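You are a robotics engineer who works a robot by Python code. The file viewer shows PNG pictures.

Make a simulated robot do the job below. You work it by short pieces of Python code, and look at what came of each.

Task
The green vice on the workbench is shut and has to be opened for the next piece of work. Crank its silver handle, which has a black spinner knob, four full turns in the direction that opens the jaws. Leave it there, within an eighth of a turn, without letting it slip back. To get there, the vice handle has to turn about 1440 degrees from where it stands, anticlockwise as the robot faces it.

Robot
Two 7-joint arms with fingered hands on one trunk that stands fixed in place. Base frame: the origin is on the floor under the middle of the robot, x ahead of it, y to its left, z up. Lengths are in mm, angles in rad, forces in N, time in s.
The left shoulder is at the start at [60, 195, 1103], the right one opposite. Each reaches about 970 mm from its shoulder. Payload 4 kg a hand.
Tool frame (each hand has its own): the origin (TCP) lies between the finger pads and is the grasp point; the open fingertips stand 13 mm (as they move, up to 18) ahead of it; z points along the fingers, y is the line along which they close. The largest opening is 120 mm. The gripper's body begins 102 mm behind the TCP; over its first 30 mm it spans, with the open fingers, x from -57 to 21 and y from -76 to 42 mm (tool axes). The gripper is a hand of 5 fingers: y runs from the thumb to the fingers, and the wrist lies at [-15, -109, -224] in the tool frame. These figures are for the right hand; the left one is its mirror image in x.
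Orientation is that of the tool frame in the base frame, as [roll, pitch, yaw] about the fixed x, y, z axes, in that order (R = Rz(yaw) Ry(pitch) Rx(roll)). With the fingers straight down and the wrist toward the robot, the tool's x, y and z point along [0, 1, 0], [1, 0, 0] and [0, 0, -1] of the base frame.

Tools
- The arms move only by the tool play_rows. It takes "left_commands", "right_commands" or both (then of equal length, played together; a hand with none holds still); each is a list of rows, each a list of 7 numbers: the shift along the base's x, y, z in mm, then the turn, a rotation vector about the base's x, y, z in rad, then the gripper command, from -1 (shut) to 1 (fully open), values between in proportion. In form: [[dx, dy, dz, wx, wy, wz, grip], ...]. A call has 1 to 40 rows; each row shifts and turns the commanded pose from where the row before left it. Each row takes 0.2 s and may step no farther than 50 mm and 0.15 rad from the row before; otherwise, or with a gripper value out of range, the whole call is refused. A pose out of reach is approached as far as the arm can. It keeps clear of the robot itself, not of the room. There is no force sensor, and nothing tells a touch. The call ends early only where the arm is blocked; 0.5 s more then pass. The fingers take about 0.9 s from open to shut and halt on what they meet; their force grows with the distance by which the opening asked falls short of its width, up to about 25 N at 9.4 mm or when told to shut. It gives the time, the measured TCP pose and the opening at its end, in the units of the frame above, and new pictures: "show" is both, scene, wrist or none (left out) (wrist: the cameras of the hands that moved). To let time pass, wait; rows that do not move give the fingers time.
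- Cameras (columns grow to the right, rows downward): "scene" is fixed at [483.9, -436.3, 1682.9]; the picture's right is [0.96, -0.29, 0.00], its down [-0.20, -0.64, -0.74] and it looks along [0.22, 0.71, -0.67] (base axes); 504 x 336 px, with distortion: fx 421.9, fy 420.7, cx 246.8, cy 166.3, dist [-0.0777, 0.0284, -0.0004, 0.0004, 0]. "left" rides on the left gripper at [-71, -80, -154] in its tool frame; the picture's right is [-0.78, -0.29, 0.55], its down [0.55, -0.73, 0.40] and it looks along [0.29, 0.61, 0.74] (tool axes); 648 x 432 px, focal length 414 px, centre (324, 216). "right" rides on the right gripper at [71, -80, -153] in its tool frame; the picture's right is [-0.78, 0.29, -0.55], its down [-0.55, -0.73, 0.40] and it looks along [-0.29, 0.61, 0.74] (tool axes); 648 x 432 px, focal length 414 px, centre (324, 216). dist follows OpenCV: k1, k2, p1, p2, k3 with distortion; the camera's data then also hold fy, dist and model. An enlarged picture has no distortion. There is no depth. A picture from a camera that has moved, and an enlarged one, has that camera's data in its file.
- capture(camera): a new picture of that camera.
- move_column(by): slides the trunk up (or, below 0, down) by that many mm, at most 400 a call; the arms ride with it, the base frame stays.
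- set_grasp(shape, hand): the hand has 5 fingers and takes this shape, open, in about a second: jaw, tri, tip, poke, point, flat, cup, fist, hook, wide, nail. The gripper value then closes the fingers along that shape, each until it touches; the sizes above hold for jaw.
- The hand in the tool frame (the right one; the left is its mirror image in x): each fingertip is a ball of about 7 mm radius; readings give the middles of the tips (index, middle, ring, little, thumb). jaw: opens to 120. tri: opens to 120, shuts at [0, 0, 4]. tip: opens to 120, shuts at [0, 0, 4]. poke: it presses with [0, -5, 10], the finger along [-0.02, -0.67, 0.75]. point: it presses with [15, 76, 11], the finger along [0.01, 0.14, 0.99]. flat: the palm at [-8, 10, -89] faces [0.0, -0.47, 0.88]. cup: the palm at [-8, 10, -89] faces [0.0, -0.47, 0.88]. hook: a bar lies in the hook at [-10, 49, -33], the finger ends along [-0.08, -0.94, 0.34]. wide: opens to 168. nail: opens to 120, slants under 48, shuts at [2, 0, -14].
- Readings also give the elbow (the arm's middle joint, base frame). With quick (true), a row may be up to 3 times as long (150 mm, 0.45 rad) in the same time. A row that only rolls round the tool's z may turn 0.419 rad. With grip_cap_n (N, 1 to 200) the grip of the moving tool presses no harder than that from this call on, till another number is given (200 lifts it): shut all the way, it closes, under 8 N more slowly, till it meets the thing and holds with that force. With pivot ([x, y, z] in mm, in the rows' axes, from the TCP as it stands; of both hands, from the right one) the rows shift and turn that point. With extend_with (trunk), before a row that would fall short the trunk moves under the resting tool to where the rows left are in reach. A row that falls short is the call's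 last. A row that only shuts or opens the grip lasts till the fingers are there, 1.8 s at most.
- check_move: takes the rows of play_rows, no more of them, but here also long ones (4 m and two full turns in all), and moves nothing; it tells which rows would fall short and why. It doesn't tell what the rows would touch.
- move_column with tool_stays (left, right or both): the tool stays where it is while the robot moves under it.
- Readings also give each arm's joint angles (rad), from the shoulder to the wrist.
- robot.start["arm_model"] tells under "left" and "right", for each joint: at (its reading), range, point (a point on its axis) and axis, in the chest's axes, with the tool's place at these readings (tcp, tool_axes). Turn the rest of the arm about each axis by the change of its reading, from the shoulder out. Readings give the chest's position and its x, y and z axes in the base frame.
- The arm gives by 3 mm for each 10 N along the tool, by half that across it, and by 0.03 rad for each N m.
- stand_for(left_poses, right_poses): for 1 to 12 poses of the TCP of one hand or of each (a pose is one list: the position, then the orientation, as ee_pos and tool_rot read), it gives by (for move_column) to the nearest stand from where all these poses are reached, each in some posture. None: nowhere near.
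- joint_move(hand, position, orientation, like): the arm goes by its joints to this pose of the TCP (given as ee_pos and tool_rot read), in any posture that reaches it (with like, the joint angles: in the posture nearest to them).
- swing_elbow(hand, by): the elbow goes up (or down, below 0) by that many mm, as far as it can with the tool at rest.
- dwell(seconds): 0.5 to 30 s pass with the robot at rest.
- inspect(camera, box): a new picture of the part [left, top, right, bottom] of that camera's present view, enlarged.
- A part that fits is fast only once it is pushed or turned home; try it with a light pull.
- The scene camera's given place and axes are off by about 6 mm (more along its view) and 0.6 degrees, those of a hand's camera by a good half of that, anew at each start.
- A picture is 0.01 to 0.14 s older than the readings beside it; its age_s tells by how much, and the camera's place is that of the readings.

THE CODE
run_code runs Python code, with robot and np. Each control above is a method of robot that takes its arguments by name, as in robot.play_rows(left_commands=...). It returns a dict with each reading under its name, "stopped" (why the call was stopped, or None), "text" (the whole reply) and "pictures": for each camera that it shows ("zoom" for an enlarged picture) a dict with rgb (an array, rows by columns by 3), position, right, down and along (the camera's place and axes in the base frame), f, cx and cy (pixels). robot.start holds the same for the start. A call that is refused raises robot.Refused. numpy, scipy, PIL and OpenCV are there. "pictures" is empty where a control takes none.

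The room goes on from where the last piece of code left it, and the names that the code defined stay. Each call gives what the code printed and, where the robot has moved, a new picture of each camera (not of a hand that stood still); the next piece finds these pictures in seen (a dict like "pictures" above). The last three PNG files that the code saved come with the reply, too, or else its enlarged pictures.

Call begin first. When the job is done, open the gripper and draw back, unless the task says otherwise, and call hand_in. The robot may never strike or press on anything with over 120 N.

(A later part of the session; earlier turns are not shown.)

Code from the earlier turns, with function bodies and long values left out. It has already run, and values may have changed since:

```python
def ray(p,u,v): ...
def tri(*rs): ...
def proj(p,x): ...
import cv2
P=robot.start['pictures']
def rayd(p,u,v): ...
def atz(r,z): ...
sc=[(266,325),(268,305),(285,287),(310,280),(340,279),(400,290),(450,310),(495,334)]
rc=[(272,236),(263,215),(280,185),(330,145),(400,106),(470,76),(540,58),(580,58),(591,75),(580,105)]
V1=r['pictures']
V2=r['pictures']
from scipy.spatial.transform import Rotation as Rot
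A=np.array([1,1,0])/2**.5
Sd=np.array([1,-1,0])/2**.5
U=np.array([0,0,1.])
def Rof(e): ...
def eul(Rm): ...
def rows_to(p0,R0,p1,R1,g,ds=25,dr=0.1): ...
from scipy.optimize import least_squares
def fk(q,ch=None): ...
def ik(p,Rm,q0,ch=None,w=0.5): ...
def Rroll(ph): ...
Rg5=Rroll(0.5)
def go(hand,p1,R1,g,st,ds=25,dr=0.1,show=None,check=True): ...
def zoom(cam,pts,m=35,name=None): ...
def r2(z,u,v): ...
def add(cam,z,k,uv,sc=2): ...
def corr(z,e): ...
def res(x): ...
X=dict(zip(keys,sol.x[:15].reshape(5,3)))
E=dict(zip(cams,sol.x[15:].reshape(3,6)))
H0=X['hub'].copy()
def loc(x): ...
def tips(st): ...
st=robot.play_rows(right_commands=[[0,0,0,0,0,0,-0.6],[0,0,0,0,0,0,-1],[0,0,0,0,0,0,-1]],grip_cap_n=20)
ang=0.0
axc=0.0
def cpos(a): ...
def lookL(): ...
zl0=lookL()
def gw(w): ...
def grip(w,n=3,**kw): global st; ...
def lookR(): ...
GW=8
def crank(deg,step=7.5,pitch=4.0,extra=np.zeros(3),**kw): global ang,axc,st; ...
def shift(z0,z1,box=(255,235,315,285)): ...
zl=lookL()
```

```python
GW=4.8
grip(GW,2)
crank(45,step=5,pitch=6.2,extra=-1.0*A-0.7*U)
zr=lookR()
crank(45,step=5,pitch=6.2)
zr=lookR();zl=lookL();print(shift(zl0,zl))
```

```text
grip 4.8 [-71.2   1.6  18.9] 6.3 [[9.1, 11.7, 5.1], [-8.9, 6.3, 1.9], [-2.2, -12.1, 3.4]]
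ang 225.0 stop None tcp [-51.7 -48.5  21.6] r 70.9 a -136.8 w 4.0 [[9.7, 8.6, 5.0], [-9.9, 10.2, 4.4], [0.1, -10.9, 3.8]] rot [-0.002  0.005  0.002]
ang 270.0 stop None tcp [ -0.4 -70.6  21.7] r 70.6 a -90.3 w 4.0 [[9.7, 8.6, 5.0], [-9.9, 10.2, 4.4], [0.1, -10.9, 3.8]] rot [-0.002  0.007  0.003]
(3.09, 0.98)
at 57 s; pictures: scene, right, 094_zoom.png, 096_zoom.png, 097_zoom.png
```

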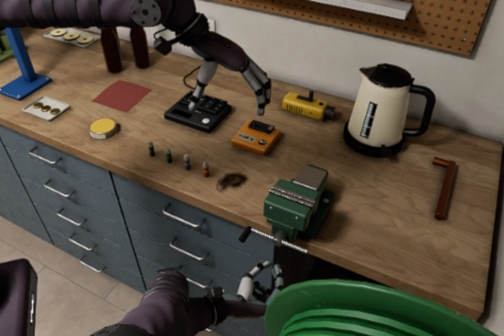

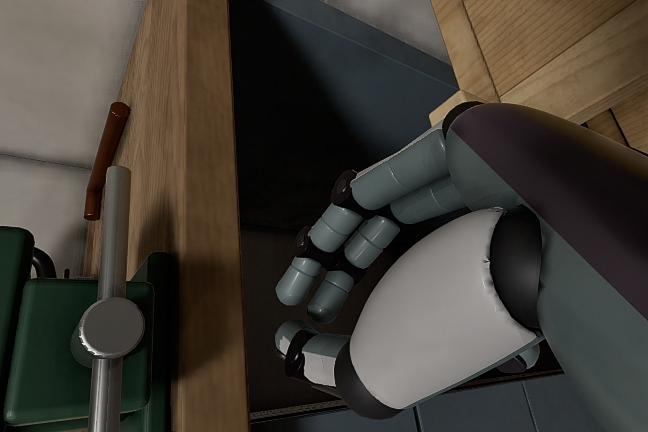

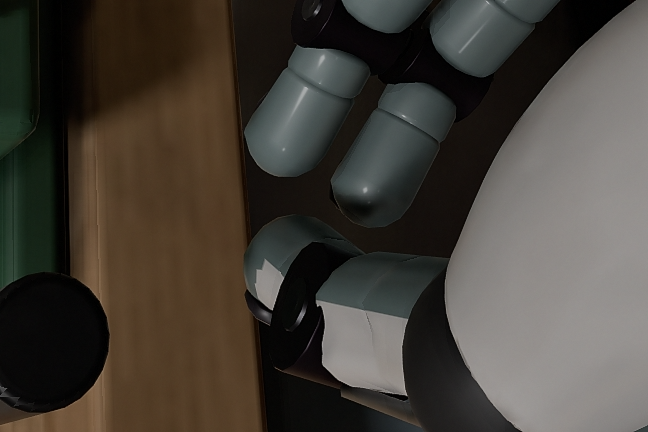

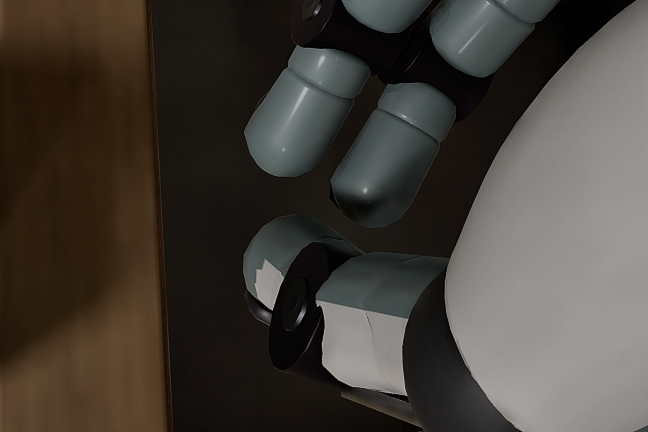

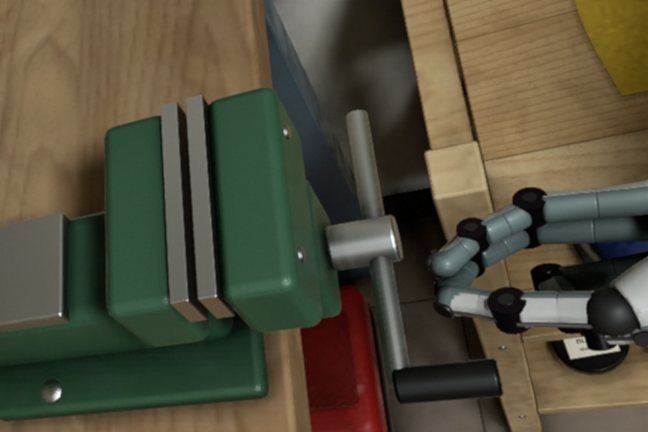

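```python
f1=[rayd(P['scene'],*q) for q in sc]+[ray(P['right'],*q) for q in rc]+[ray(V1['right'],368,258)]+[ray(V2['right'],*q) for q in [(262,116),(300,55),(338,2)]]
f2=[ray(V2['right'],*q) for q in [(530,0),(545,14),(540,45),(520,80),(505,101)]]+[ray(V1['right'],*q) for q in [(445,413),(500,414),(578,400)]]+[ray(P['right'],*q) for q in [(430,430),(500,406),(568,381)]]
tt=np.linspace(0,2*np.pi,720)
def resr(x):
    s0,z0,Rf,a1,a2=x;o=[]
    for a,fs in((a1,f1),(a2,f2)):
        C=a*A+np.outer(s0+Rf*np.cos(tt),Sd)+np.outer(z0+Rf*np.sin(tt),U)
        for o_,d in fs: o.append(np.linalg.norm(np.cross(C-o_,d),axis=1).min())
    return np.array(o)
sr=least_squares(resr,[700,1150,160,290,80],diff_step=1e-3);print(sr.x,sr.fun.round())
REEL=sr.x
def reel_d(p):
    s0,z0,Rf,a1,a2=REEL;rad=np.hypot(p@Sd-s0,p[2]-z0)-Rf;a=p@A;ax=max(a-a1,a2-a,0)
    return np.hypot(max(rad,0),ax)
def arm_clear(q,ch=None):
    p,Rm,pts=fk(q,ch)
    seg=[pts[3]+(pts[5]-pts[3])*t for t in np.linspace(0,1,8)]
    return min(reel_d(x) for x in seg)
print(st['right_joint angles'],st['right_elbow'],arm_clear(np.array(st['right_joint angles'])))
print(arm_clear(np.array([0.133, 0.958, 0.485, 1.901, 0.236, -0.953, 1.129])))
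```

```text
[ 718.076 1147.602  178.451  297.821  100.185] [1. 1. 1. 1. 2. 3. 5. 5. 3. 3. 1. 2. 3. 4. 4. 5. 1. 4. 4. 0. 1. 1. 2. 1.
 0. 1. 1. 0. 2. 3. 3. 1. 3.]
[-0.016, 1.183, 0.424, 1.82, 0.239, -1.119, 1.169] [399.3, -208.5, 1205.9] 115.47060229547097
100.26293871271483
at 57 s; pictures: none, as the robot has not moved
```

```python
PITCH=6.3
def Kt(th): a=np.radians(th); return H0+70.5*(np.cos(a)*Sd+np.sin(a)*U)-A*(29.3+PITCH*th/360)
def ang_from(z,cam,uv,guess):
    zz=corr(z,E[cam]);ths=np.arange(guess-40,guess+40,0.25)
    d=[np.linalg.norm(proj(zz,Kt(t))-uv) for t in ths];i=int(np.argmin(d));return ths[i],round(d[i],1)
print(ang_from(zl,'l',(497,378),180))
def info(tag=''):
    q=np.array(st['right_joint angles'])
    print(tag,'tcp',loc(st['right_ee_pos']),'q',q.round(2),'elb',st['right_elbow'],'clear %.0f'%arm_clear(q))
st=go('right',np.array(st['right_ee_pos'])-40*A,Rg5,gw(GW),st,ds=10)
st=go('right',Kt(174)-28*A,Rroll(1.3),gw(36),st,ds=12,dr=0.1);info()
zr=zoom('right',[Kt(174),Kt(174)+30*A],m=70)
print(proj(corr(zr,E['r']),Kt(174)),proj(corr(zr,E['r']),Kt(170)))
```

```text
(np.float64(179.75), np.float64(2.2))
 tcp [-69.2   6.6  62.1] q [ 0.15  0.87  0.7   2.02  0.68 -0.6   1.43] elb [350.0, -283.5, 1289.0] clear 132
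[337.105 223.843] [317.236 243.085]
at 62 s; pictures: scene, right, 104_zoom.png
```

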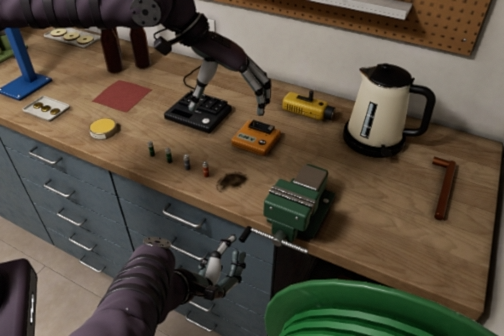

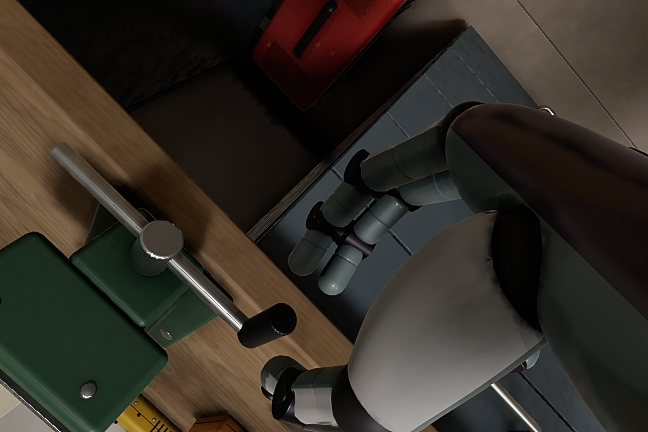

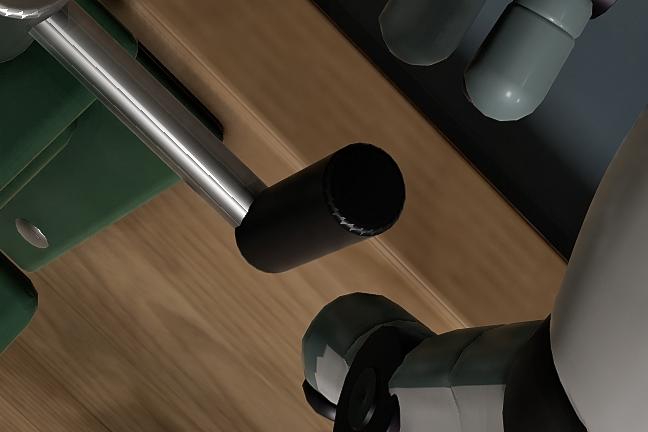

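```python
print(ang_from(zr,'r',(366,186),180))
PITCH=6.15;DEPTH=14.0
ang=180.5;ph=1.3
st=go('right',Kt(ang)-8*A,Rroll(ph),gw(36),st,ds=10)
st=go('right',Kt(ang)+DEPTH*A,Rroll(ph),gw(36),st,ds=8);info()
GW=5
grip(GW,4)
def stroke(a1,ph1,step=6,fix=0.0,**kw):
    global ang,ph,st
    n=max(1,int(np.ceil(max(abs(a1-ang)/step,abs(ph1-ph)/0.1))));rows=[]
    err=(Kt(ang)+DEPTH*A-np.array(st['right_ee_pos']))*fix
    for i in range(n):
        d=Kt(ang+(a1-ang)*(i+1)/n)-Kt(ang+(a1-ang)*i/n)+err/n
        rows.append([float(x) for x in np.r_[d,A*(ph1-ph)/n]]+[gw(GW)])
    st=robot.play_rows(right_commands=rows,**kw)
    ang=a1;ph=ph1
    e=np.array(st['right_ee_pos'])-Kt(ang)-DEPTH*A;a=np.radians(ang)
    er=np.cos(a)*Sd+np.sin(a)*U;et=-np.sin(a)*Sd+np.cos(a)*U
    q=np.array(st['right_joint angles']);f=st['right_fingertips']
    print('ang %.0f ph %.2f rel %.0f'%(ang,ph,(ang-90+np.degrees(ph)+90)%360-90),st['stopped'] or '','err r/t/out',np.array([e@er,e@et,-e@A]).round(1),'w',st['right_grip_width'],[f[i][:2] for i in (0,1,4)],'q6 %.2f clr %.0f'%(q[5],arm_clear(q)),'rot',Rot.from_matrix(Rof(st['right_tool_rot'])@Rroll(ph).T).as_rotvec())
    return st['right_grip_width']>GW+0.5 and not st['stopped']
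zr=lookR()
for a1,p1 in((205,1.2),(230,0.9)):
    if not stroke(a1,p1): break
zr=lookR();zl=lookL();print(shift(zl0,zl))
```

```text
(np.float64(181.25), np.float64(2.4))
 tcp [-69.7  -0.9  19.5] q [ 0.07  0.95  0.65  1.87  0.73 -0.57  1.37] elb [363.3, -254.8, 1272.6] clear 131
grip 5 [-72.1  -1.4  19.4] 9.6 [[8.7, 11.1, 3.6], [-8.6, 9.7, 2.9], [1.0, -12.0, 3.5]]
ang 205 ph 1.20 rel 184  err r/t/out [-0.3 -1.6  0.8] w 9.4 [[9.4, 9.8], [-8.8, 10.3], [-2.1, -11.8]] q6 -0.67 clr 117 rot [ 0.001 -0.004  0.007]
ang 230 ph 0.90 rel 192  err r/t/out [ 1.7 -0.7  0.1] w 10.2 [[8.9, 10.8], [-9.7, 9.2], [-1.4, -12.2]] q6 -0.90 clr 118 rot [-0.002 -0.006  0.011]
(3.98, 0.99)
at 69 s; pictures: scene, right, 111_zoom.png, 114_zoom.png, 115_zoom.png
```

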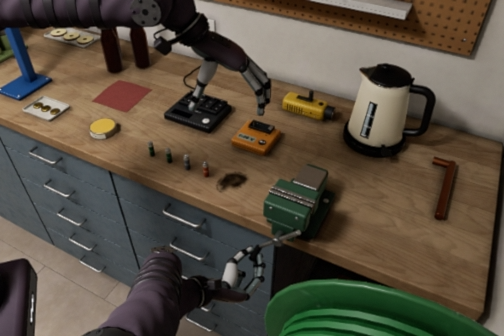

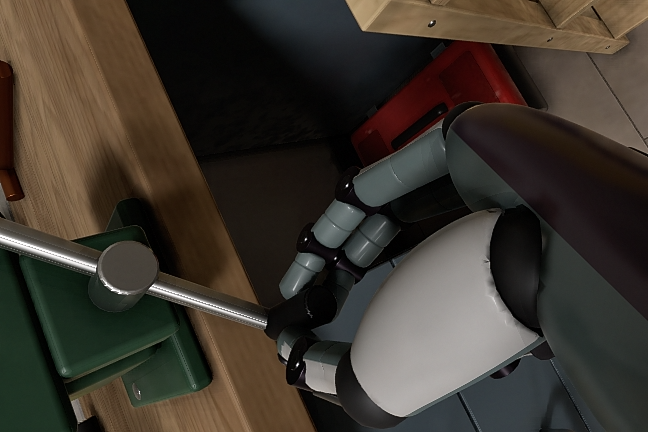

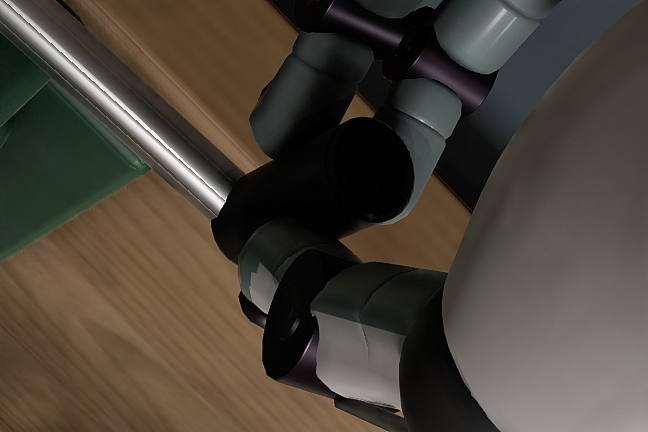

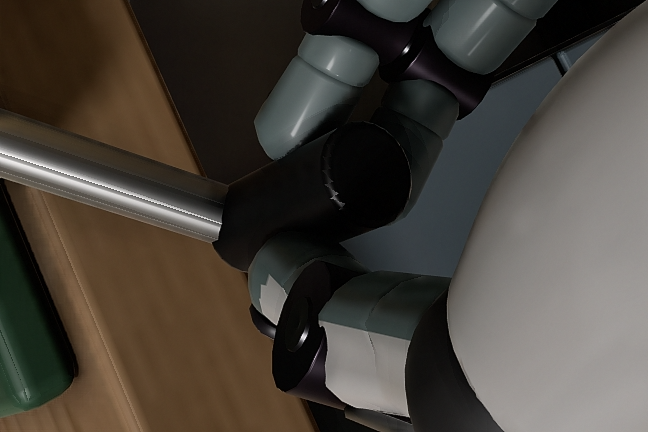

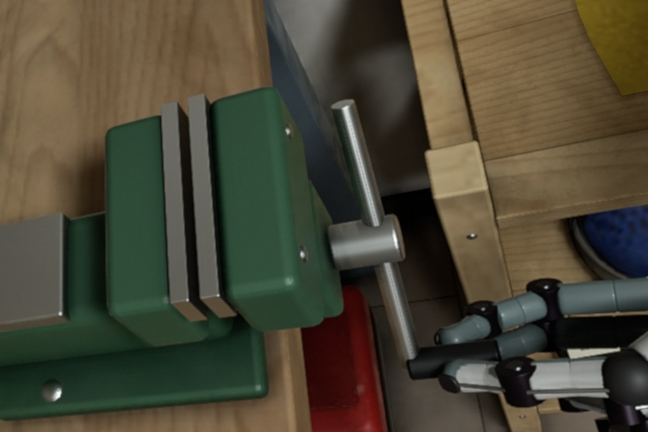

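```python
for a1,p1 in((260,0.5),(290,0.1),(305,-0.1),(320,-0.2)):
    if not stroke(a1,p1): break
zr=lookR();zl=lookL();print(shift(zl0,zl));info()
```

```text
ang 260 ph 0.50 rel 199  err r/t/out [1.4 0.1 0.5] w 10.1 [[8.2, 12.4], [-9.0, 8.0], [-1.4, -12.2]] q6 -1.15 clr 126 rot [-0.004 -0.002  0.002]
ang 290 ph 0.10 rel 206  err r/t/out [-0.2 -2.   0.1] w 10.0 [[8.2, 12.4], [-9.0, 8.0], [-1.4, -12.2]] q6 -1.35 clr 136 rot [-0.01  -0.003  0.009]
ang 305 ph -0.10 rel 209  err r/t/out [ 0.1 -2.   0.7] w 10.4 [[8.2, 10.7], [-8.5, 9.0], [1.9, -11.9]] q6 -1.43 clr 141 rot [-0.005  0.003  0.007]
ang 320 ph -0.20 rel 219  err r/t/out [-1.3 -1.3 -0.6] w 10.7 [[8.3, 10.0], [-9.3, 9.8], [3.6, -13.1]] q6 -1.46 clr 141 rot [-0.006 -0.     0.007]
(5.5, 0.97)
 tcp [ 52.2 -45.5  20.1] q [-0.16  1.27  0.13  1.7  -0.   -1.46  0.94] elb [404.0, -165.5, 1188.9] clear 141
at 74 s; pictures: scene, right, 121_zoom.png, 122_zoom.png
```

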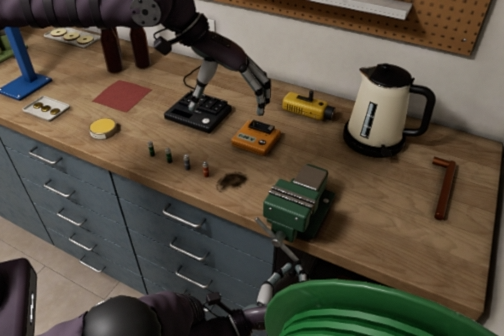

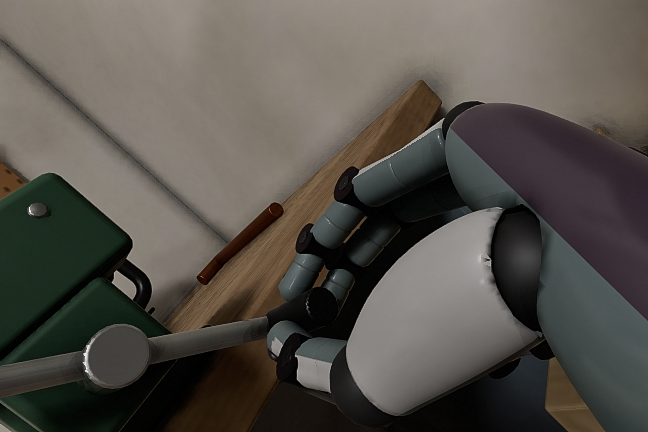

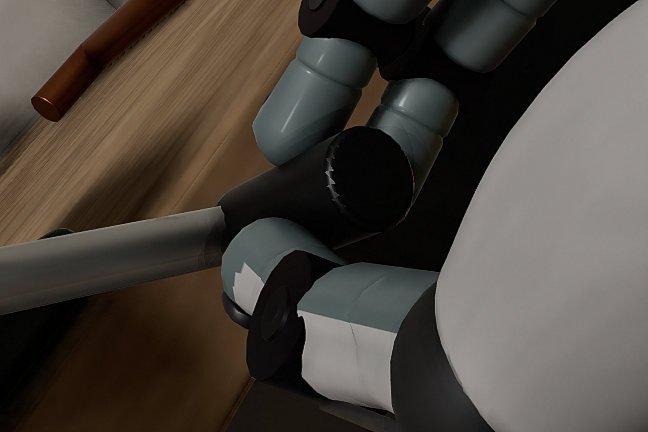

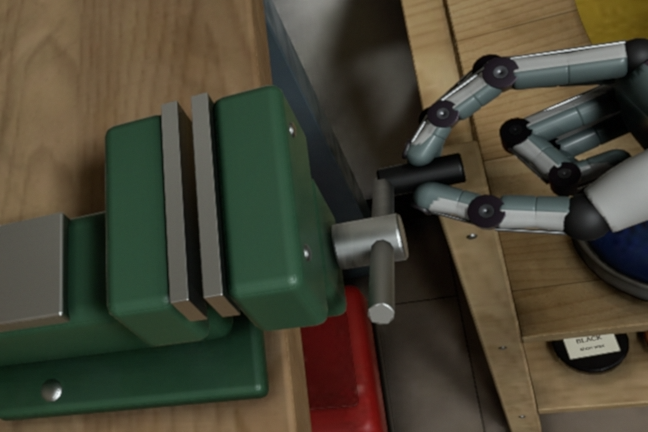

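```python
def reroll(ph1,lag=1.0):
    global st,ph,ang
    st=robot.play_rows(right_commands=[[0,0,0,0,0,0,gw(28)]]*2)
    ang-=lag
    pm=(ph+ph1)/2
    st=go('right',Kt(ang)+DEPTH*A,Rroll(pm),gw(28),st,dr=0.14,check=False)
    c=arm_clear(np.array(st['right_joint angles']));assert c>85 and not st['stopped'],c
    st=go('right',Kt(ang)+DEPTH*A,Rroll(ph1),gw(28),st,dr=0.14,check=False)
    ph=ph1;info('reroll')
    assert not st['stopped']
    grip(GW,4)
    return st['right_grip_width']>GW+2
ok=reroll(1.3);zr=lookR()
if ok:
    for a1,p1 in((345,1.3),(370,1.2)):
        if not stroke(a1,p1): break
zr=lookR();zl=lookL();print(shift(zl0,zl));info()
```

```text
reroll tcp [ 54.  -46.6  19.9] q [ 0.13  1.    0.48  1.67  0.52 -0.3   1.48] elb [374.3, -277.0, 1247.4] clear 86
grip 5 [ 52.3 -45.4  18. ] 11.6 [[7.8, 9.1, 3.9], [-10.1, 11.3, 3.1], [0.0, -12.5, 3.2]]
ang 345 ph 1.30 rel -31  err r/t/out [ 1.  -1.5 -1.3] w 12.2 [[7.9, 8.2], [-8.8, 13.8], [-0.5, -9.8]] q6 -0.21 clr 84 rot [-0.005 -0.001  0.002]
ang 370 ph 1.20 rel -11  err r/t/out [ 5.9 -1.3 -0.2] w 9.4 [[7.0, 5.1], [-8.8, 11.9], [3.0, -8.4]] q6 -0.26 clr 91 rot [-0.003 -0.006 -0.007]
(5.96, 0.98)
 tcp [75.4 12.  21.4] q [ 0.03  0.86  0.36  1.67  0.61 -0.26  1.44] elb [349.0, -260.0, 1297.9] clear 91
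at 84 s; pictures: scene, right, 128_zoom.png, 131_zoom.png, 132_zoom.png
```

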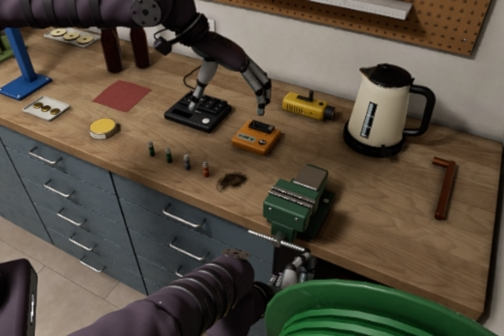

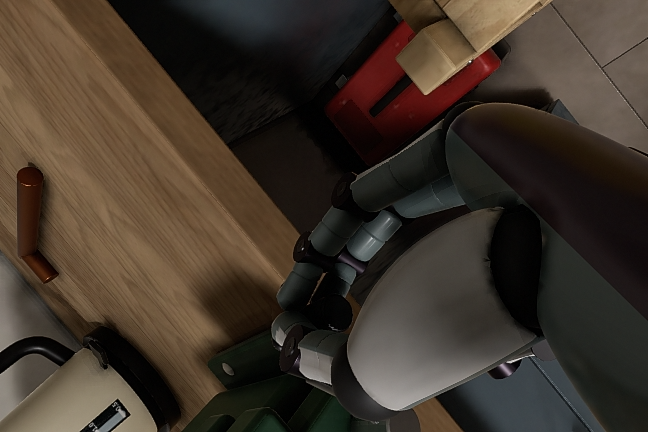

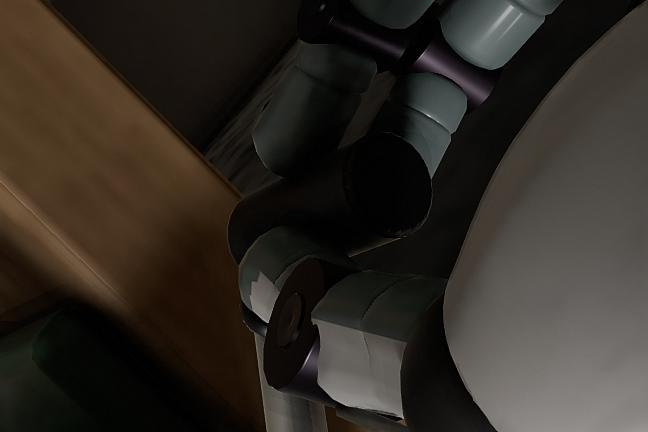

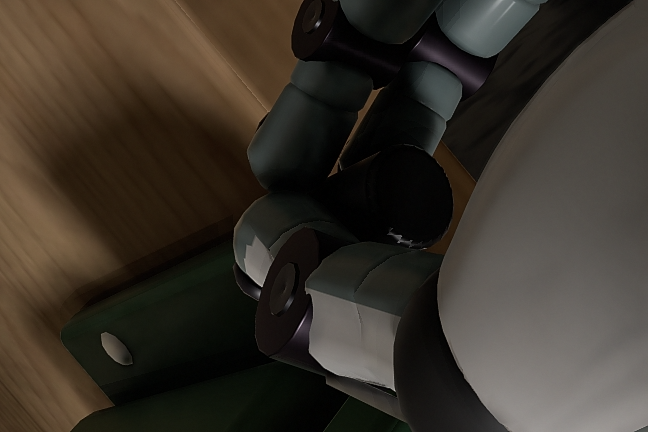

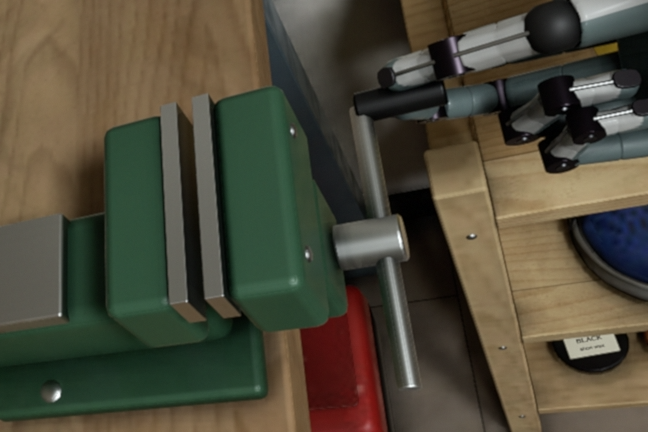

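```python
print(ang_from(zl,'l',(443,93),360),ang_from(zr,'r',(408,198),360))
print(st['chest position'],st['left_ee_pos'])
s2=robot.dwell(seconds=0.5);print(loc(s2['right_ee_pos']))
st=robot.play_rows(right_commands=[[0,0,0,0,0,0,gw(28)]]*3);info()
zr=lookR()
zs=robot.inspect(camera='scene',box=[235,190,335,290])
```

```text
(np.float64(362.25), np.float64(3.6)) (np.float64(366.5), np.float64(0.4))
[2.7, 0.9, 1103.6] [648.7, 237.1, 1211.2]
[75.1 12.4 21.4]
 tcp [70.7 12.  20.4] q [ 0.03  0.86  0.37  1.68  0.61 -0.26  1.44] elb [350.8, -257.3, 1296.8] clear 92
at 86 s; pictures: scene, right, 136_zoom.png, 137_zoom.png
```

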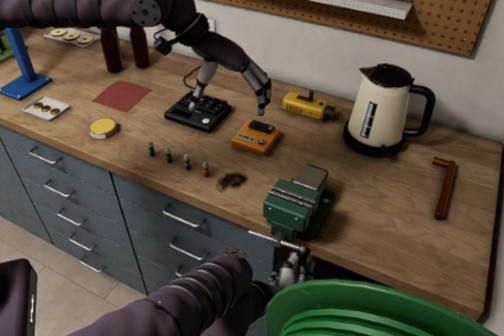

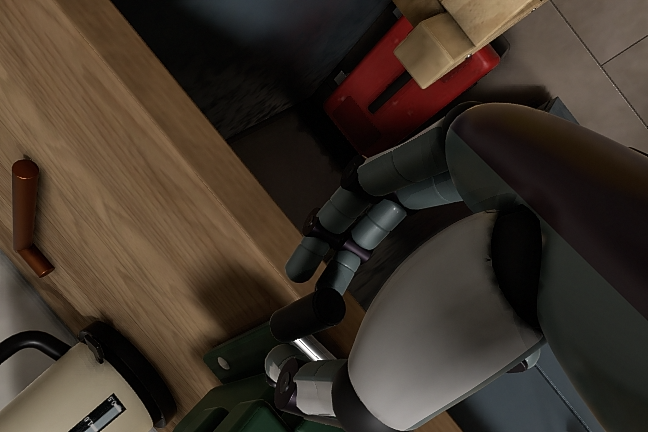

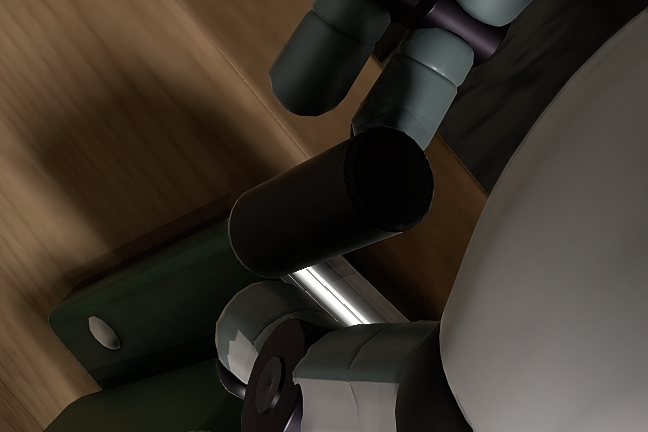

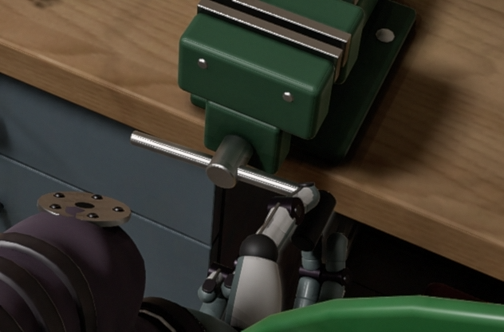

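```python
print(ang_from(zr,'r',(390,179),365))
ang=ang_from(zr,'r',(390,179),365)[0]
st=go('right',Kt(ang)+DEPTH*A,Rroll(ph),gw(28),st,check=False);info()
GW=8.5
grip(GW,4)
zr=lookR()
for a1,p1 in((400,0.9),(430,0.55),(460,0.25)):
    if not stroke(a1,p1): break
zr=lookR();zl=lookL();print(shift(zl0,zl));info()
```

```text
(np.float64(367.0), np.float64(2.7))
 tcp [69.6  8.7 21.9] q [ 0.04  0.87  0.38  1.68  0.6  -0.27  1.44] elb [349.0, -260.9, 1293.4] clear 92
grip 8.5 [69.1  8.6 21.9] 10.9 [[7.9, 10.8, 4.3], [-9.5, 12.2, 4.4], [0.0, -12.6, 2.1]]
ang 400 ph 0.90 rel 2  err r/t/out [ 1.  -1.3  0.7] w 10.9 [[9.1, 12.2], [-9.3, 14.2], [-1.2, -10.5]] q6 -0.53 clr 128 rot [-0.003 -0.002 -0.005]
ang 430 ph 0.55 rel 12  err r/t/out [1.3 0.1 1.7] w 10.8 [[7.6, 11.5], [-9.4, 13.2], [0.3, -11.4]] q6 -0.85 clr 169 rot [-0.005 -0.005 -0.005]
ang 460 ph 0.25 rel 24  err r/t/out [ 1.2 -2.2  2.1] w 10.7 [[8.9, 10.8], [-9.0, 11.5], [0.3, -11.4]] q6 -1.14 clr 202 rot [-0.003 -0.004 -0.002]
(7.58, 0.97)
 tcp [-10.3  71.   25.2] q [-0.32  0.88  0.22  1.93  0.44 -1.14  1.11] elb [338.0, -167.2, 1322.2] clear 202
at 94 s; pictures: scene, right, 141_zoom.png, 145_zoom.png, 146_zoom.png
```

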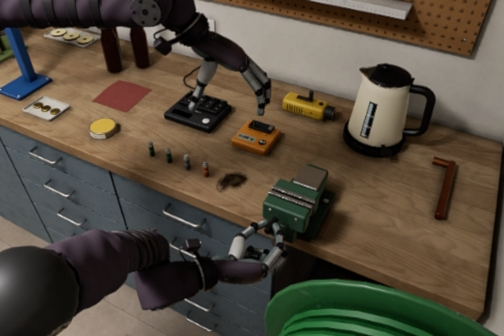

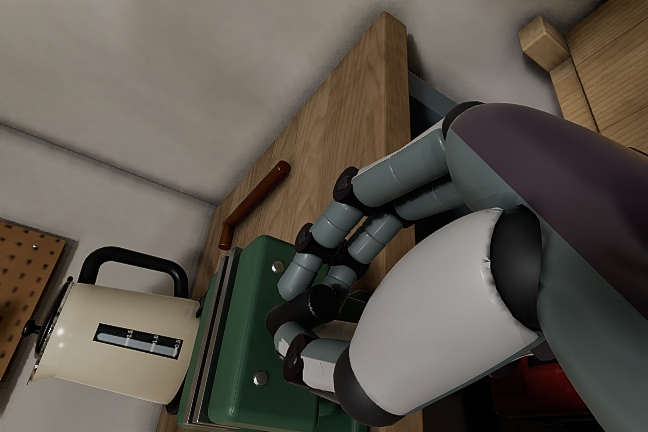

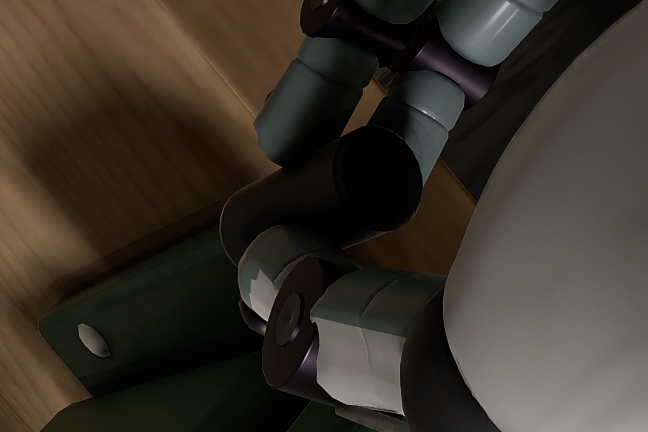

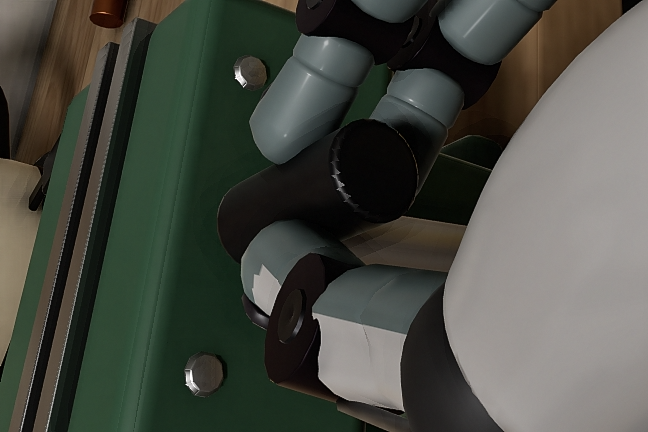

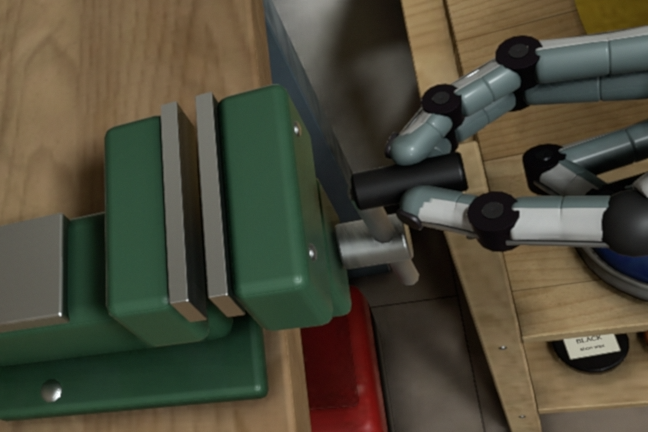

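```python
PITCH=6.0
def centred():
    f=st['right_fingertips']
    return abs(f[0][1]-f[1][1])<6 and abs(f[4][0])<5 and (f[0][1]+f[1][1])/2-f[4][1]>20.8
def seq(L):
    for a1,p1 in L:
        if not (stroke(a1,p1) and centred()): print('CHECK');return False
    return True
ok=seq([(490,0.0),(515,-0.2),(530,-0.2)])
zr=lookR()
if ok:
    GW=7
    ok=reroll(1.3,lag=1.5) and centred()
if ok: ok=seq([(560,1.25),(590,0.9),(620,0.5),(650,0.1),(670,-0.15),(685,-0.25)])
zr=lookR();zl=lookL();print(shift(zl0,zl));info()
```

```text
ang 490 ph 0.00 rel 40  err r/t/out [ 2.4 -0.2  1. ] w 11.3 [[7.6, 10.5], [-8.3, 12.5], [-1.5, -11.8]] q6 -1.39 clr 225 rot [-0.002 -0.002 -0.005]
ang 515 ph -0.20 rel 54  err r/t/out [ 1.  -1.2 -0.9] w 11.3 [[8.6, 10.1], [-8.6, 13.0], [2.1, -11.9]] q6 -1.57 clr 237 rot [-0.003 -0.007 -0.003]
ang 530 ph -0.20 rel 69  err r/t/out [ 1.6  0.2 -0.3] w 12.0 [[7.9, 8.5], [-8.6, 12.3], [1.4, -12.0]] q6 -1.59 clr 238 rot [-0.004 -0.005 -0.004]
reroll tcp [-70.5  15.1  23.7] q [-0.02  0.87  0.56  1.89  0.74 -0.52  1.47] elb [350.1, -242.1, 1301.7] clear 158
grip 7 [-69.5  14.1  24. ] 10.0 [[7.7, 12.3, 3.8], [-8.7, 13.5, 5.5], [0.8, -10.9, 2.8]]
ang 560 ph 1.25 rel 182  err r/t/out [ 0.1 -0.5 -0.9] w 10.0 [[7.7, 12.3], [-8.8, 10.3], [-1.1, -11.8]] q6 -0.61 clr 137 rot [-0.    -0.003 -0.001]
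ang 590 ph 0.90 rel 192  err r/t/out [ 0.1 -0.4  0.5] w 10.3 [[7.6, 13.3], [-9.5, 10.6], [-1.1, -11.8]] q6 -0.89 clr 140 rot [ 0.004 -0.002 -0.005]
ang 620 ph 0.50 rel 199  err r/t/out [ 0.1 -0.9  0.5] w 10.2 [[8.7, 13.1], [-9.5, 10.6], [-0.4, -10.3]] q6 -1.16 clr 146 rot [ 0.002 -0.007 -0.004]
ang 650 ph 0.10 rel 206  err r/t/out [-1.4 -0.6  1.6] w 9.7 [[8.5, 13.4], [-10.3, 9.7], [-0.2, -11.9]] q6 -1.36 clr 154 rot [ 0.007 -0.005  0.003]
ang 670 ph -0.15 rel 211  err r/t/out [-0.8 -1.5 -0. ] w 9.7 [[8.6, 11.7], [-9.1, 11.2], [0.6, -12.7]] q6 -1.46 clr 157 rot [ 0.001 -0.     0.006]
ang 685 ph -0.25 rel 221  err r/t/out [-0.7 -1.   0.4] w 10.0 [[8.2, 12.0], [-8.2, 10.5], [-0.7, -11.1]] q6 -1.49 clr 155 rot [0.007 0.    0.008]
(11.63, 0.96)
 tcp [ 56.6 -40.9  27.1] q [-0.23  1.27  0.02  1.7   0.03 -1.49  1.  ] elb [396.7, -142.2, 1194.5] clear 155
at 114 s; pictures: scene, right, 151_zoom.png, 162_zoom.png, 163_zoom.png
```

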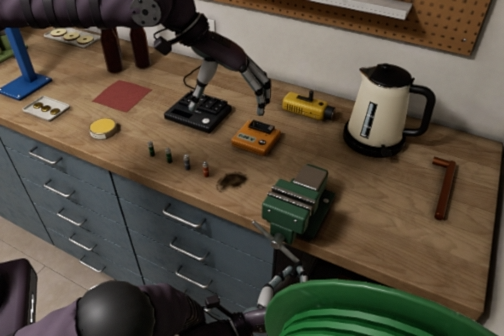

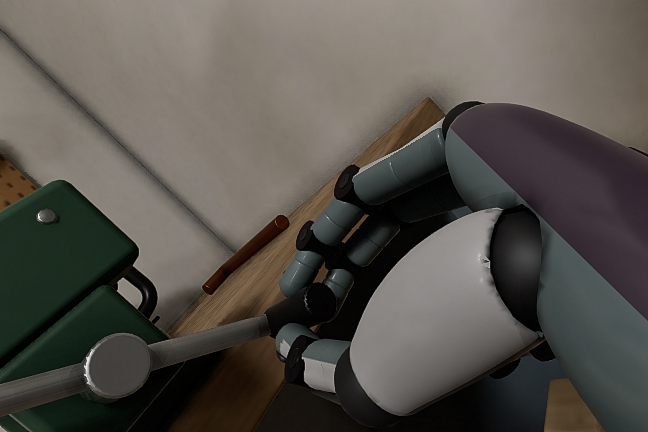

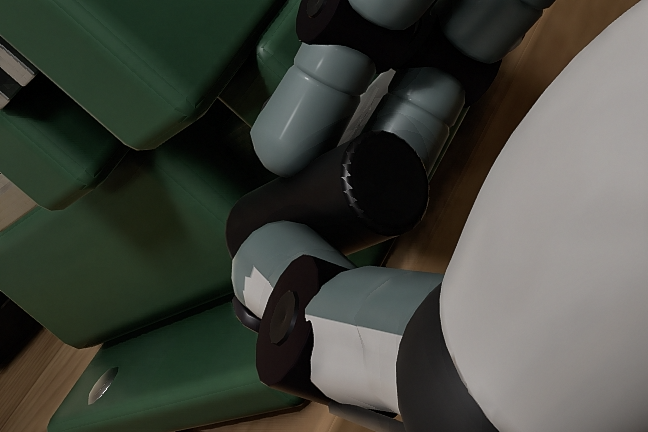

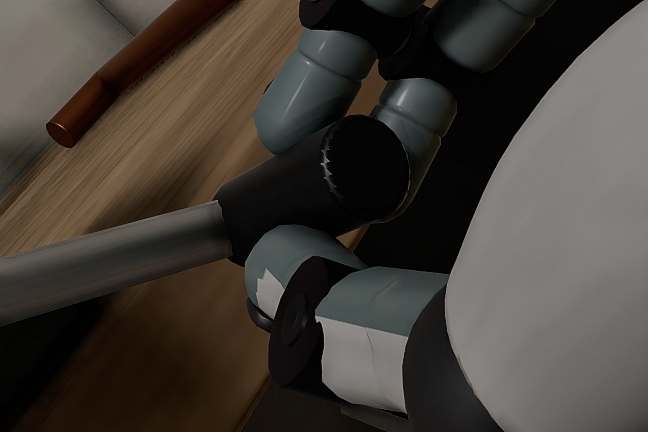

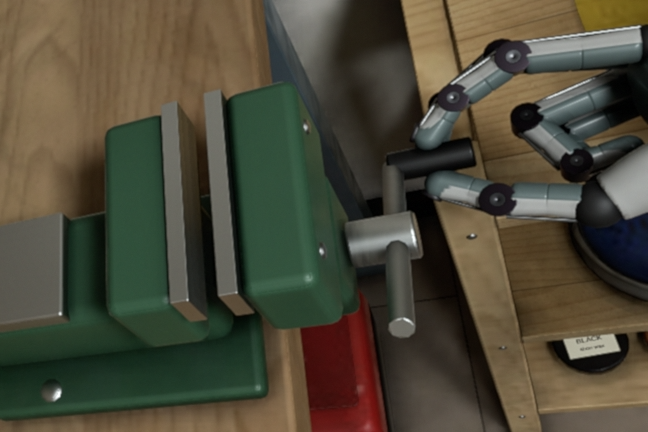

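```python
def vstroke(b):
    global GW
    GW=8.5
    ok=reroll(1.3,lag=1.5) and centred()
    return ok and seq([(b-5,1.3),(b+15,1.2),(b+40,0.9),(b+70,0.55),(b+100,0.25),(b+130,0.0),(b+155,-0.2),(b+168,-0.2)])
def tstroke(b):
    global GW
    GW=7
    ok=reroll(1.3,lag=1.0) and centred()
    return ok and seq([(b+200,1.25),(b+230,0.9),(b+260,0.5),(b+290,0.1),(b+310,-0.15),(b+325,-0.25),(b+337,-0.3)])
ok=seq([(697,-0.3)])
ok=ok and vstroke(720)
zr=lookR();zl=lookL();print(ok,shift(zl0,zl));info()
```

```text
ang 697 ph -0.30 rel 230  err r/t/out [-0.8 -1.2  0.3] w 10.1 [[8.2, 12.0], [-7.5, 10.5], [-1.4, -12.3]] q6 -1.50 clr 154 rot [ 0.005 -0.004  0.008]
reroll tcp [ 63.6 -29.5  27.6] q [ 0.09  0.93  0.41  1.7   0.45 -0.26  1.61] elb [363.2, -270.5, 1269.1] clear 86
grip 8.5 [ 64.  -30.   26.5] 11.2 [[7.5, 10.2, 4.1], [-8.8, 10.1, 3.1], [-1.5, -14.5, 3.1]]
ang 715 ph 1.30 rel -21  err r/t/out [ 0.4 -2.2  1. ] w 11.0 [[7.5, 10.2], [-9.0, 13.2], [0.8, -11.9]] q6 -0.21 clr 84 rot [-0.     0.001  0.004]
ang 735 ph 1.20 rel -6  err r/t/out [ 0.8 -2.8  1.2] w 9.5 [[9.5, 9.8], [-8.4, 13.3], [-1.2, -12.6]] q6 -0.26 clr 95 rot [-0.    -0.    -0.002]
ang 760 ph 0.90 rel 2  err r/t/out [ 0.9 -0.7  1.7] w 11.2 [[8.4, 10.9], [-9.7, 12.3], [-0.4, -12.8]] q6 -0.51 clr 133 rot [ 0.002 -0.    -0.001]
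ang 790 ph 0.55 rel 12  err r/t/out [ 1.5 -0.3 -0.8] w 9.4 [[8.9, 10.0], [-9.0, 12.5], [0.3, -11.8]] q6 -0.83 clr 177 rot [-0.001 -0.004  0.   ]
ang 820 ph 0.25 rel 24  err r/t/out [ 1.  -1.7  1.7] w 10.2 [[9.0, 9.8], [-8.0, 10.5], [-1.7, -12.8]] q6 -1.12 clr 214 rot [-0.002  0.    -0.003]
ang 850 ph 0.00 rel 40  err r/t/out [-1.1  0.5  0.1] w 10.3 [[8.6, 11.7], [-8.8, 9.7], [0.1, -12.7]] q6 -1.37 clr 239 rot [0.    0.006 0.003]
ang 875 ph -0.20 rel 54  err r/t/out [2.1 1.2 1.3] w 10.6 [[8.6, 11.7], [-9.4, 11.3], [0.1, -12.7]] q6 -1.55 clr 254 rot [-0.     0.005  0.001]
ang 888 ph -0.20 rel 67  err r/t/out [0.8 1.3 0.6] w 10.5 [[8.8, 9.5], [-9.4, 11.3], [-0.8, -13.0]] q6 -1.57 clr 255 rot [-0.     0.005  0.001]
True (15.2, 0.94)
 tcp [-70.   13.5  30.7] q [-0.55  1.17  0.02  1.9   0.37 -1.57  1.02] elb [345.3, -66.4, 1263.4] clear 255
at 134 s; pictures: scene, right, 178_zoom.png, 179_zoom.png
```

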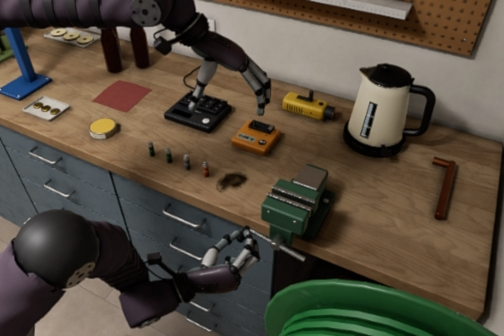

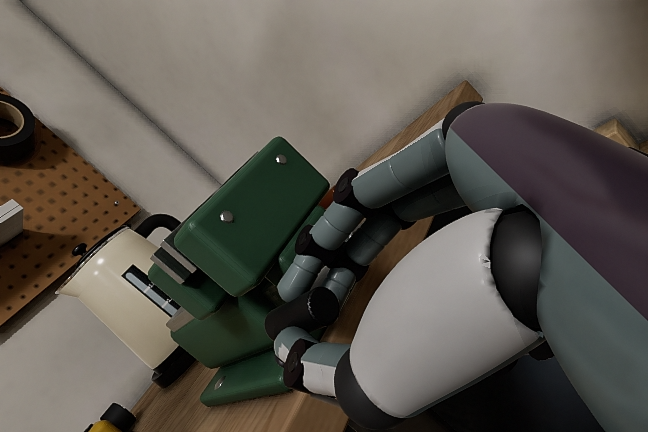

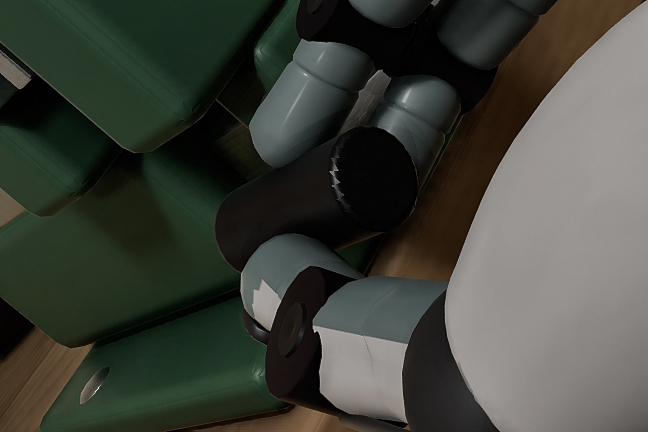

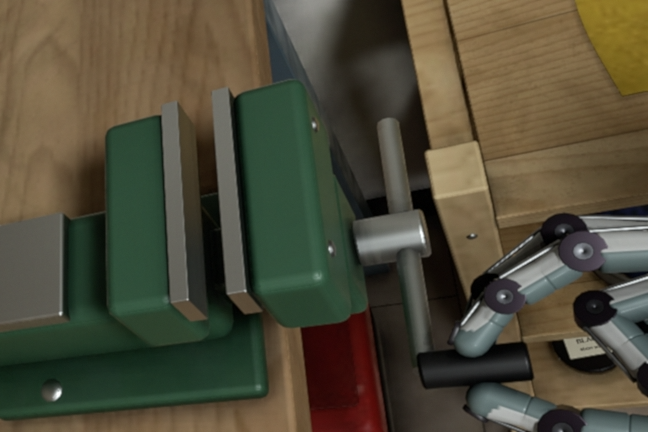

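```python
ok=tstroke(720)
zl=lookL();print(ok,shift(zl0,zl))
ok=ok and vstroke(1080)
zr=lookR();zl=lookL();print(ok,shift(zl0,zl));info()
```

```text
reroll tcp [-69.1  15.   30.5] q [-0.09  0.83  0.48  1.92  0.69 -0.51  1.59] elb [341.0, -225.8, 1316.2] clear 174
grip 7 [-69.4  14.8  30.2] 10.1 [[7.9, 11.1, 5.7], [-8.7, 12.1, 4.7], [-0.3, -12.0, 3.1]]
ang 920 ph 1.25 rel 182  err r/t/out [ 0.3 -0.6  1.3] w 8.6 [[8.9, 11.0], [-8.8, 10.5], [-0.3, -12.3]] q6 -0.61 clr 156 rot [-0.002 -0.001 -0.004]
ang 950 ph 0.90 rel 192  err r/t/out [ 1.8 -0.8 -0.2] w 9.3 [[8.8, 13.3], [-9.1, 9.2], [-0.8, -12.4]] q6 -0.89 clr 156 rot [ 0.004 -0.001  0.001]
ang 980 ph 0.50 rel 199  err r/t/out [ 0.9 -2.4 -1.2] w 9.0 [[8.8, 13.3], [-9.0, 8.0], [-0.2, -12.5]] q6 -1.16 clr 164 rot [ 0.003 -0.007  0.003]
ang 1010 ph 0.10 rel 206  err r/t/out [ 1.3 -1.8  0.4] w 9.4 [[9.4, 11.1], [-9.0, 8.0], [-0.4, -12.3]] q6 -1.37 clr 170 rot [ 0.005 -0.007  0.003]
ang 1030 ph -0.15 rel 211  err r/t/out [-0.5 -2.1  0.2] w 9.8 [[9.4, 11.1], [-9.3, 9.6], [0.4, -13.0]] q6 -1.48 clr 173 rot [-0.002 -0.006  0.002]
ang 1045 ph -0.25 rel 221  err r/t/out [-0.4 -2.4  0.3] w 9.9 [[7.7, 11.3], [-9.3, 9.6], [0.3, -12.9]] q6 -1.51 clr 169 rot [ 0.002 -0.003  0.006]
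ang 1057 ph -0.30 rel 230  err r/t/out [-0.9 -2.7 -0.3] w 10.6 [[8.0, 9.6], [-9.3, 9.6], [0.3, -12.9]] q6 -1.51 clr 169 rot [-0.001 -0.004 -0.002]
True (18.12, 0.92)
reroll tcp [ 65.5 -29.4  33.4] q [ 0.06  0.91  0.36  1.74  0.34 -0.28  1.77] elb [361.1, -260.0, 1276.4] clear 89
grip 8.5 [ 65.  -29.4  33.5] 10.9 [[8.9, 10.2, 3.6], [-8.8, 10.8, 3.7], [-0.2, -12.3, 2.4]]
ang 1075 ph 1.30 rel -21  err r/t/out [1.9 0.2 0.2] w 11.7 [[7.8, 9.5], [-8.4, 13.1], [0.5, -11.8]] q6 -0.23 clr 85 rot [ 0.    -0.001  0.001]
ang 1095 ph 1.20 rel -6  err r/t/out [ 2.   0.5 -0.1] w 10.4 [[7.8, 9.5], [-7.9, 13.9], [0.8, -11.1]] q6 -0.28 clr 95 rot [-0.001 -0.001 -0.003]
ang 1120 ph 0.90 rel 2  err r/t/out [ 3.  -0.7  0. ] w 11.8 [[7.8, 9.5], [-10.5, 12.8], [-0.5, -11.0]] q6 -0.52 clr 132 rot [ 0.005 -0.003 -0.002]
ang 1150 ph 0.55 rel 12  err r/t/out [ 1.7 -2.7  0.5] w 11.9 [[7.8, 9.5], [-10.5, 12.8], [-1.6, -13.1]] q6 -0.82 clr 181 rot [-0.    -0.003 -0.006]
ang 1180 ph 0.25 rel 24  err r/t/out [ 2.9 -0.2  0. ] w 11.9 [[9.1, 11.1], [-10.3, 12.0], [0.2, -11.9]] q6 -1.11 clr 221 rot [ 0.003 -0.002  0.003]
ang 1210 ph 0.00 rel 40  err r/t/out [-0.2 -1.4 -0.5] w 11.9 [[9.1, 11.1], [-9.0, 11.1], [-0.6, -11.5]] q6 -1.36 clr 251 rot [ 0.002 -0.003  0.003]
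ang 1235 ph -0.20 rel 54  err r/t/out [ 0.1 -2.3 -0.6] w 11.4 [[8.5, 12.1], [-7.7, 10.7], [1.4, -11.3]] q6 -1.54 clr 267 rot [0.005 0.002 0.001]
ang 1248 ph -0.20 rel 67  err r/t/out [-0.3  1.8 -0.9] w 10.3 [[8.4, 12.7], [-8.6, 7.8], [1.2, -11.1]] q6 -1.56 clr 270 rot [0.005 0.002 0.001]
True (21.39, 0.89)
 tcp [-69.   12.8  35.2] q [-0.62  1.18 -0.06  1.91  0.41 -1.56  1.1 ] elb [341.1, -44.9, 1264.5] clear 270
at 170 s; pictures: scene, right, 192_zoom.png, 205_zoom.png, 206_zoom.png
```

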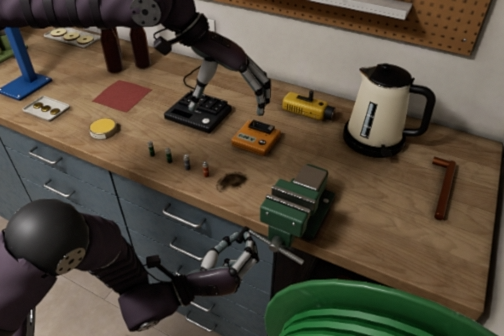

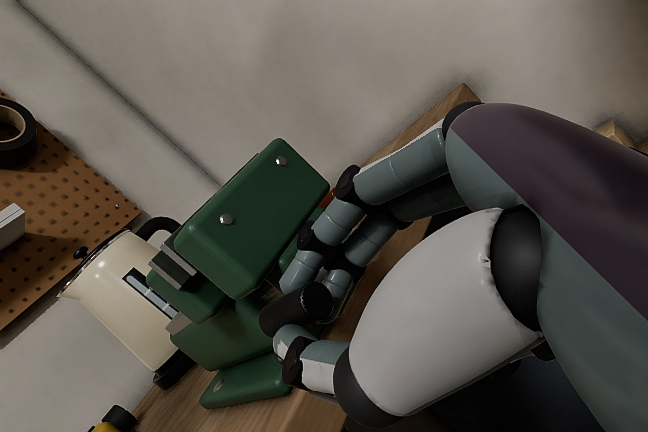

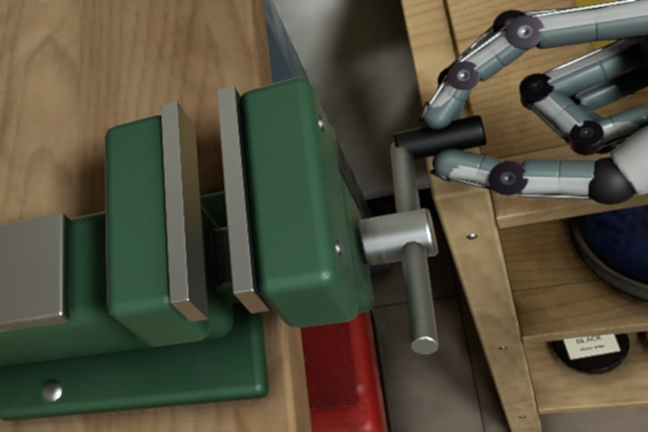

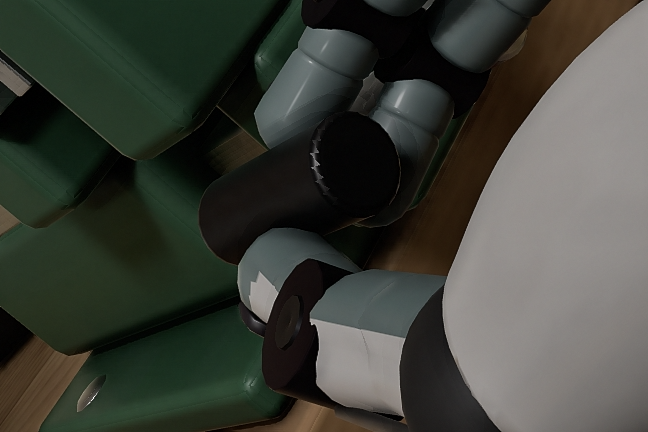

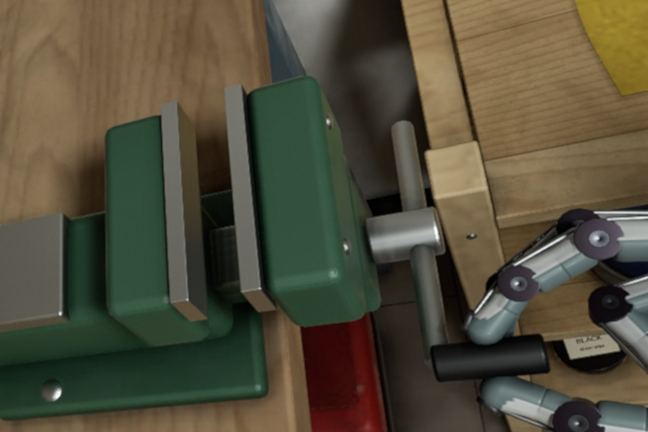

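```python
ang=1247
ok=tstroke(1080)
if ok:
    GW=8.5
    ok=reroll(1.2,lag=1.5) and centred()
if ok: ok=seq([(1430,1.2),(1442,1.15)])
zr=lookR();zl=lookL();print(ok,shift(zl0,zl));info()
```

```text
reroll tcp [-67.8  16.9  34.4] q [-0.19  0.8   0.36  1.94  0.65 -0.48  1.7 ] elb [329.6, -209.8, 1329.3] clear 189
grip 7 [-69.3  17.4  34.1] 8.3 [[6.7, 10.3, 4.3], [-9.0, 9.2, 4.2], [0.0, -13.5, 3.8]]
False (21.35, 0.88)
 tcp [-69.3  17.4  34.1] q [-0.19  0.8   0.36  1.94  0.65 -0.47  1.7 ] elb [329.6, -209.8, 1329.3] clear 189
at 178 s; pictures: scene, right, 212_zoom.png, 213_zoom.png
```

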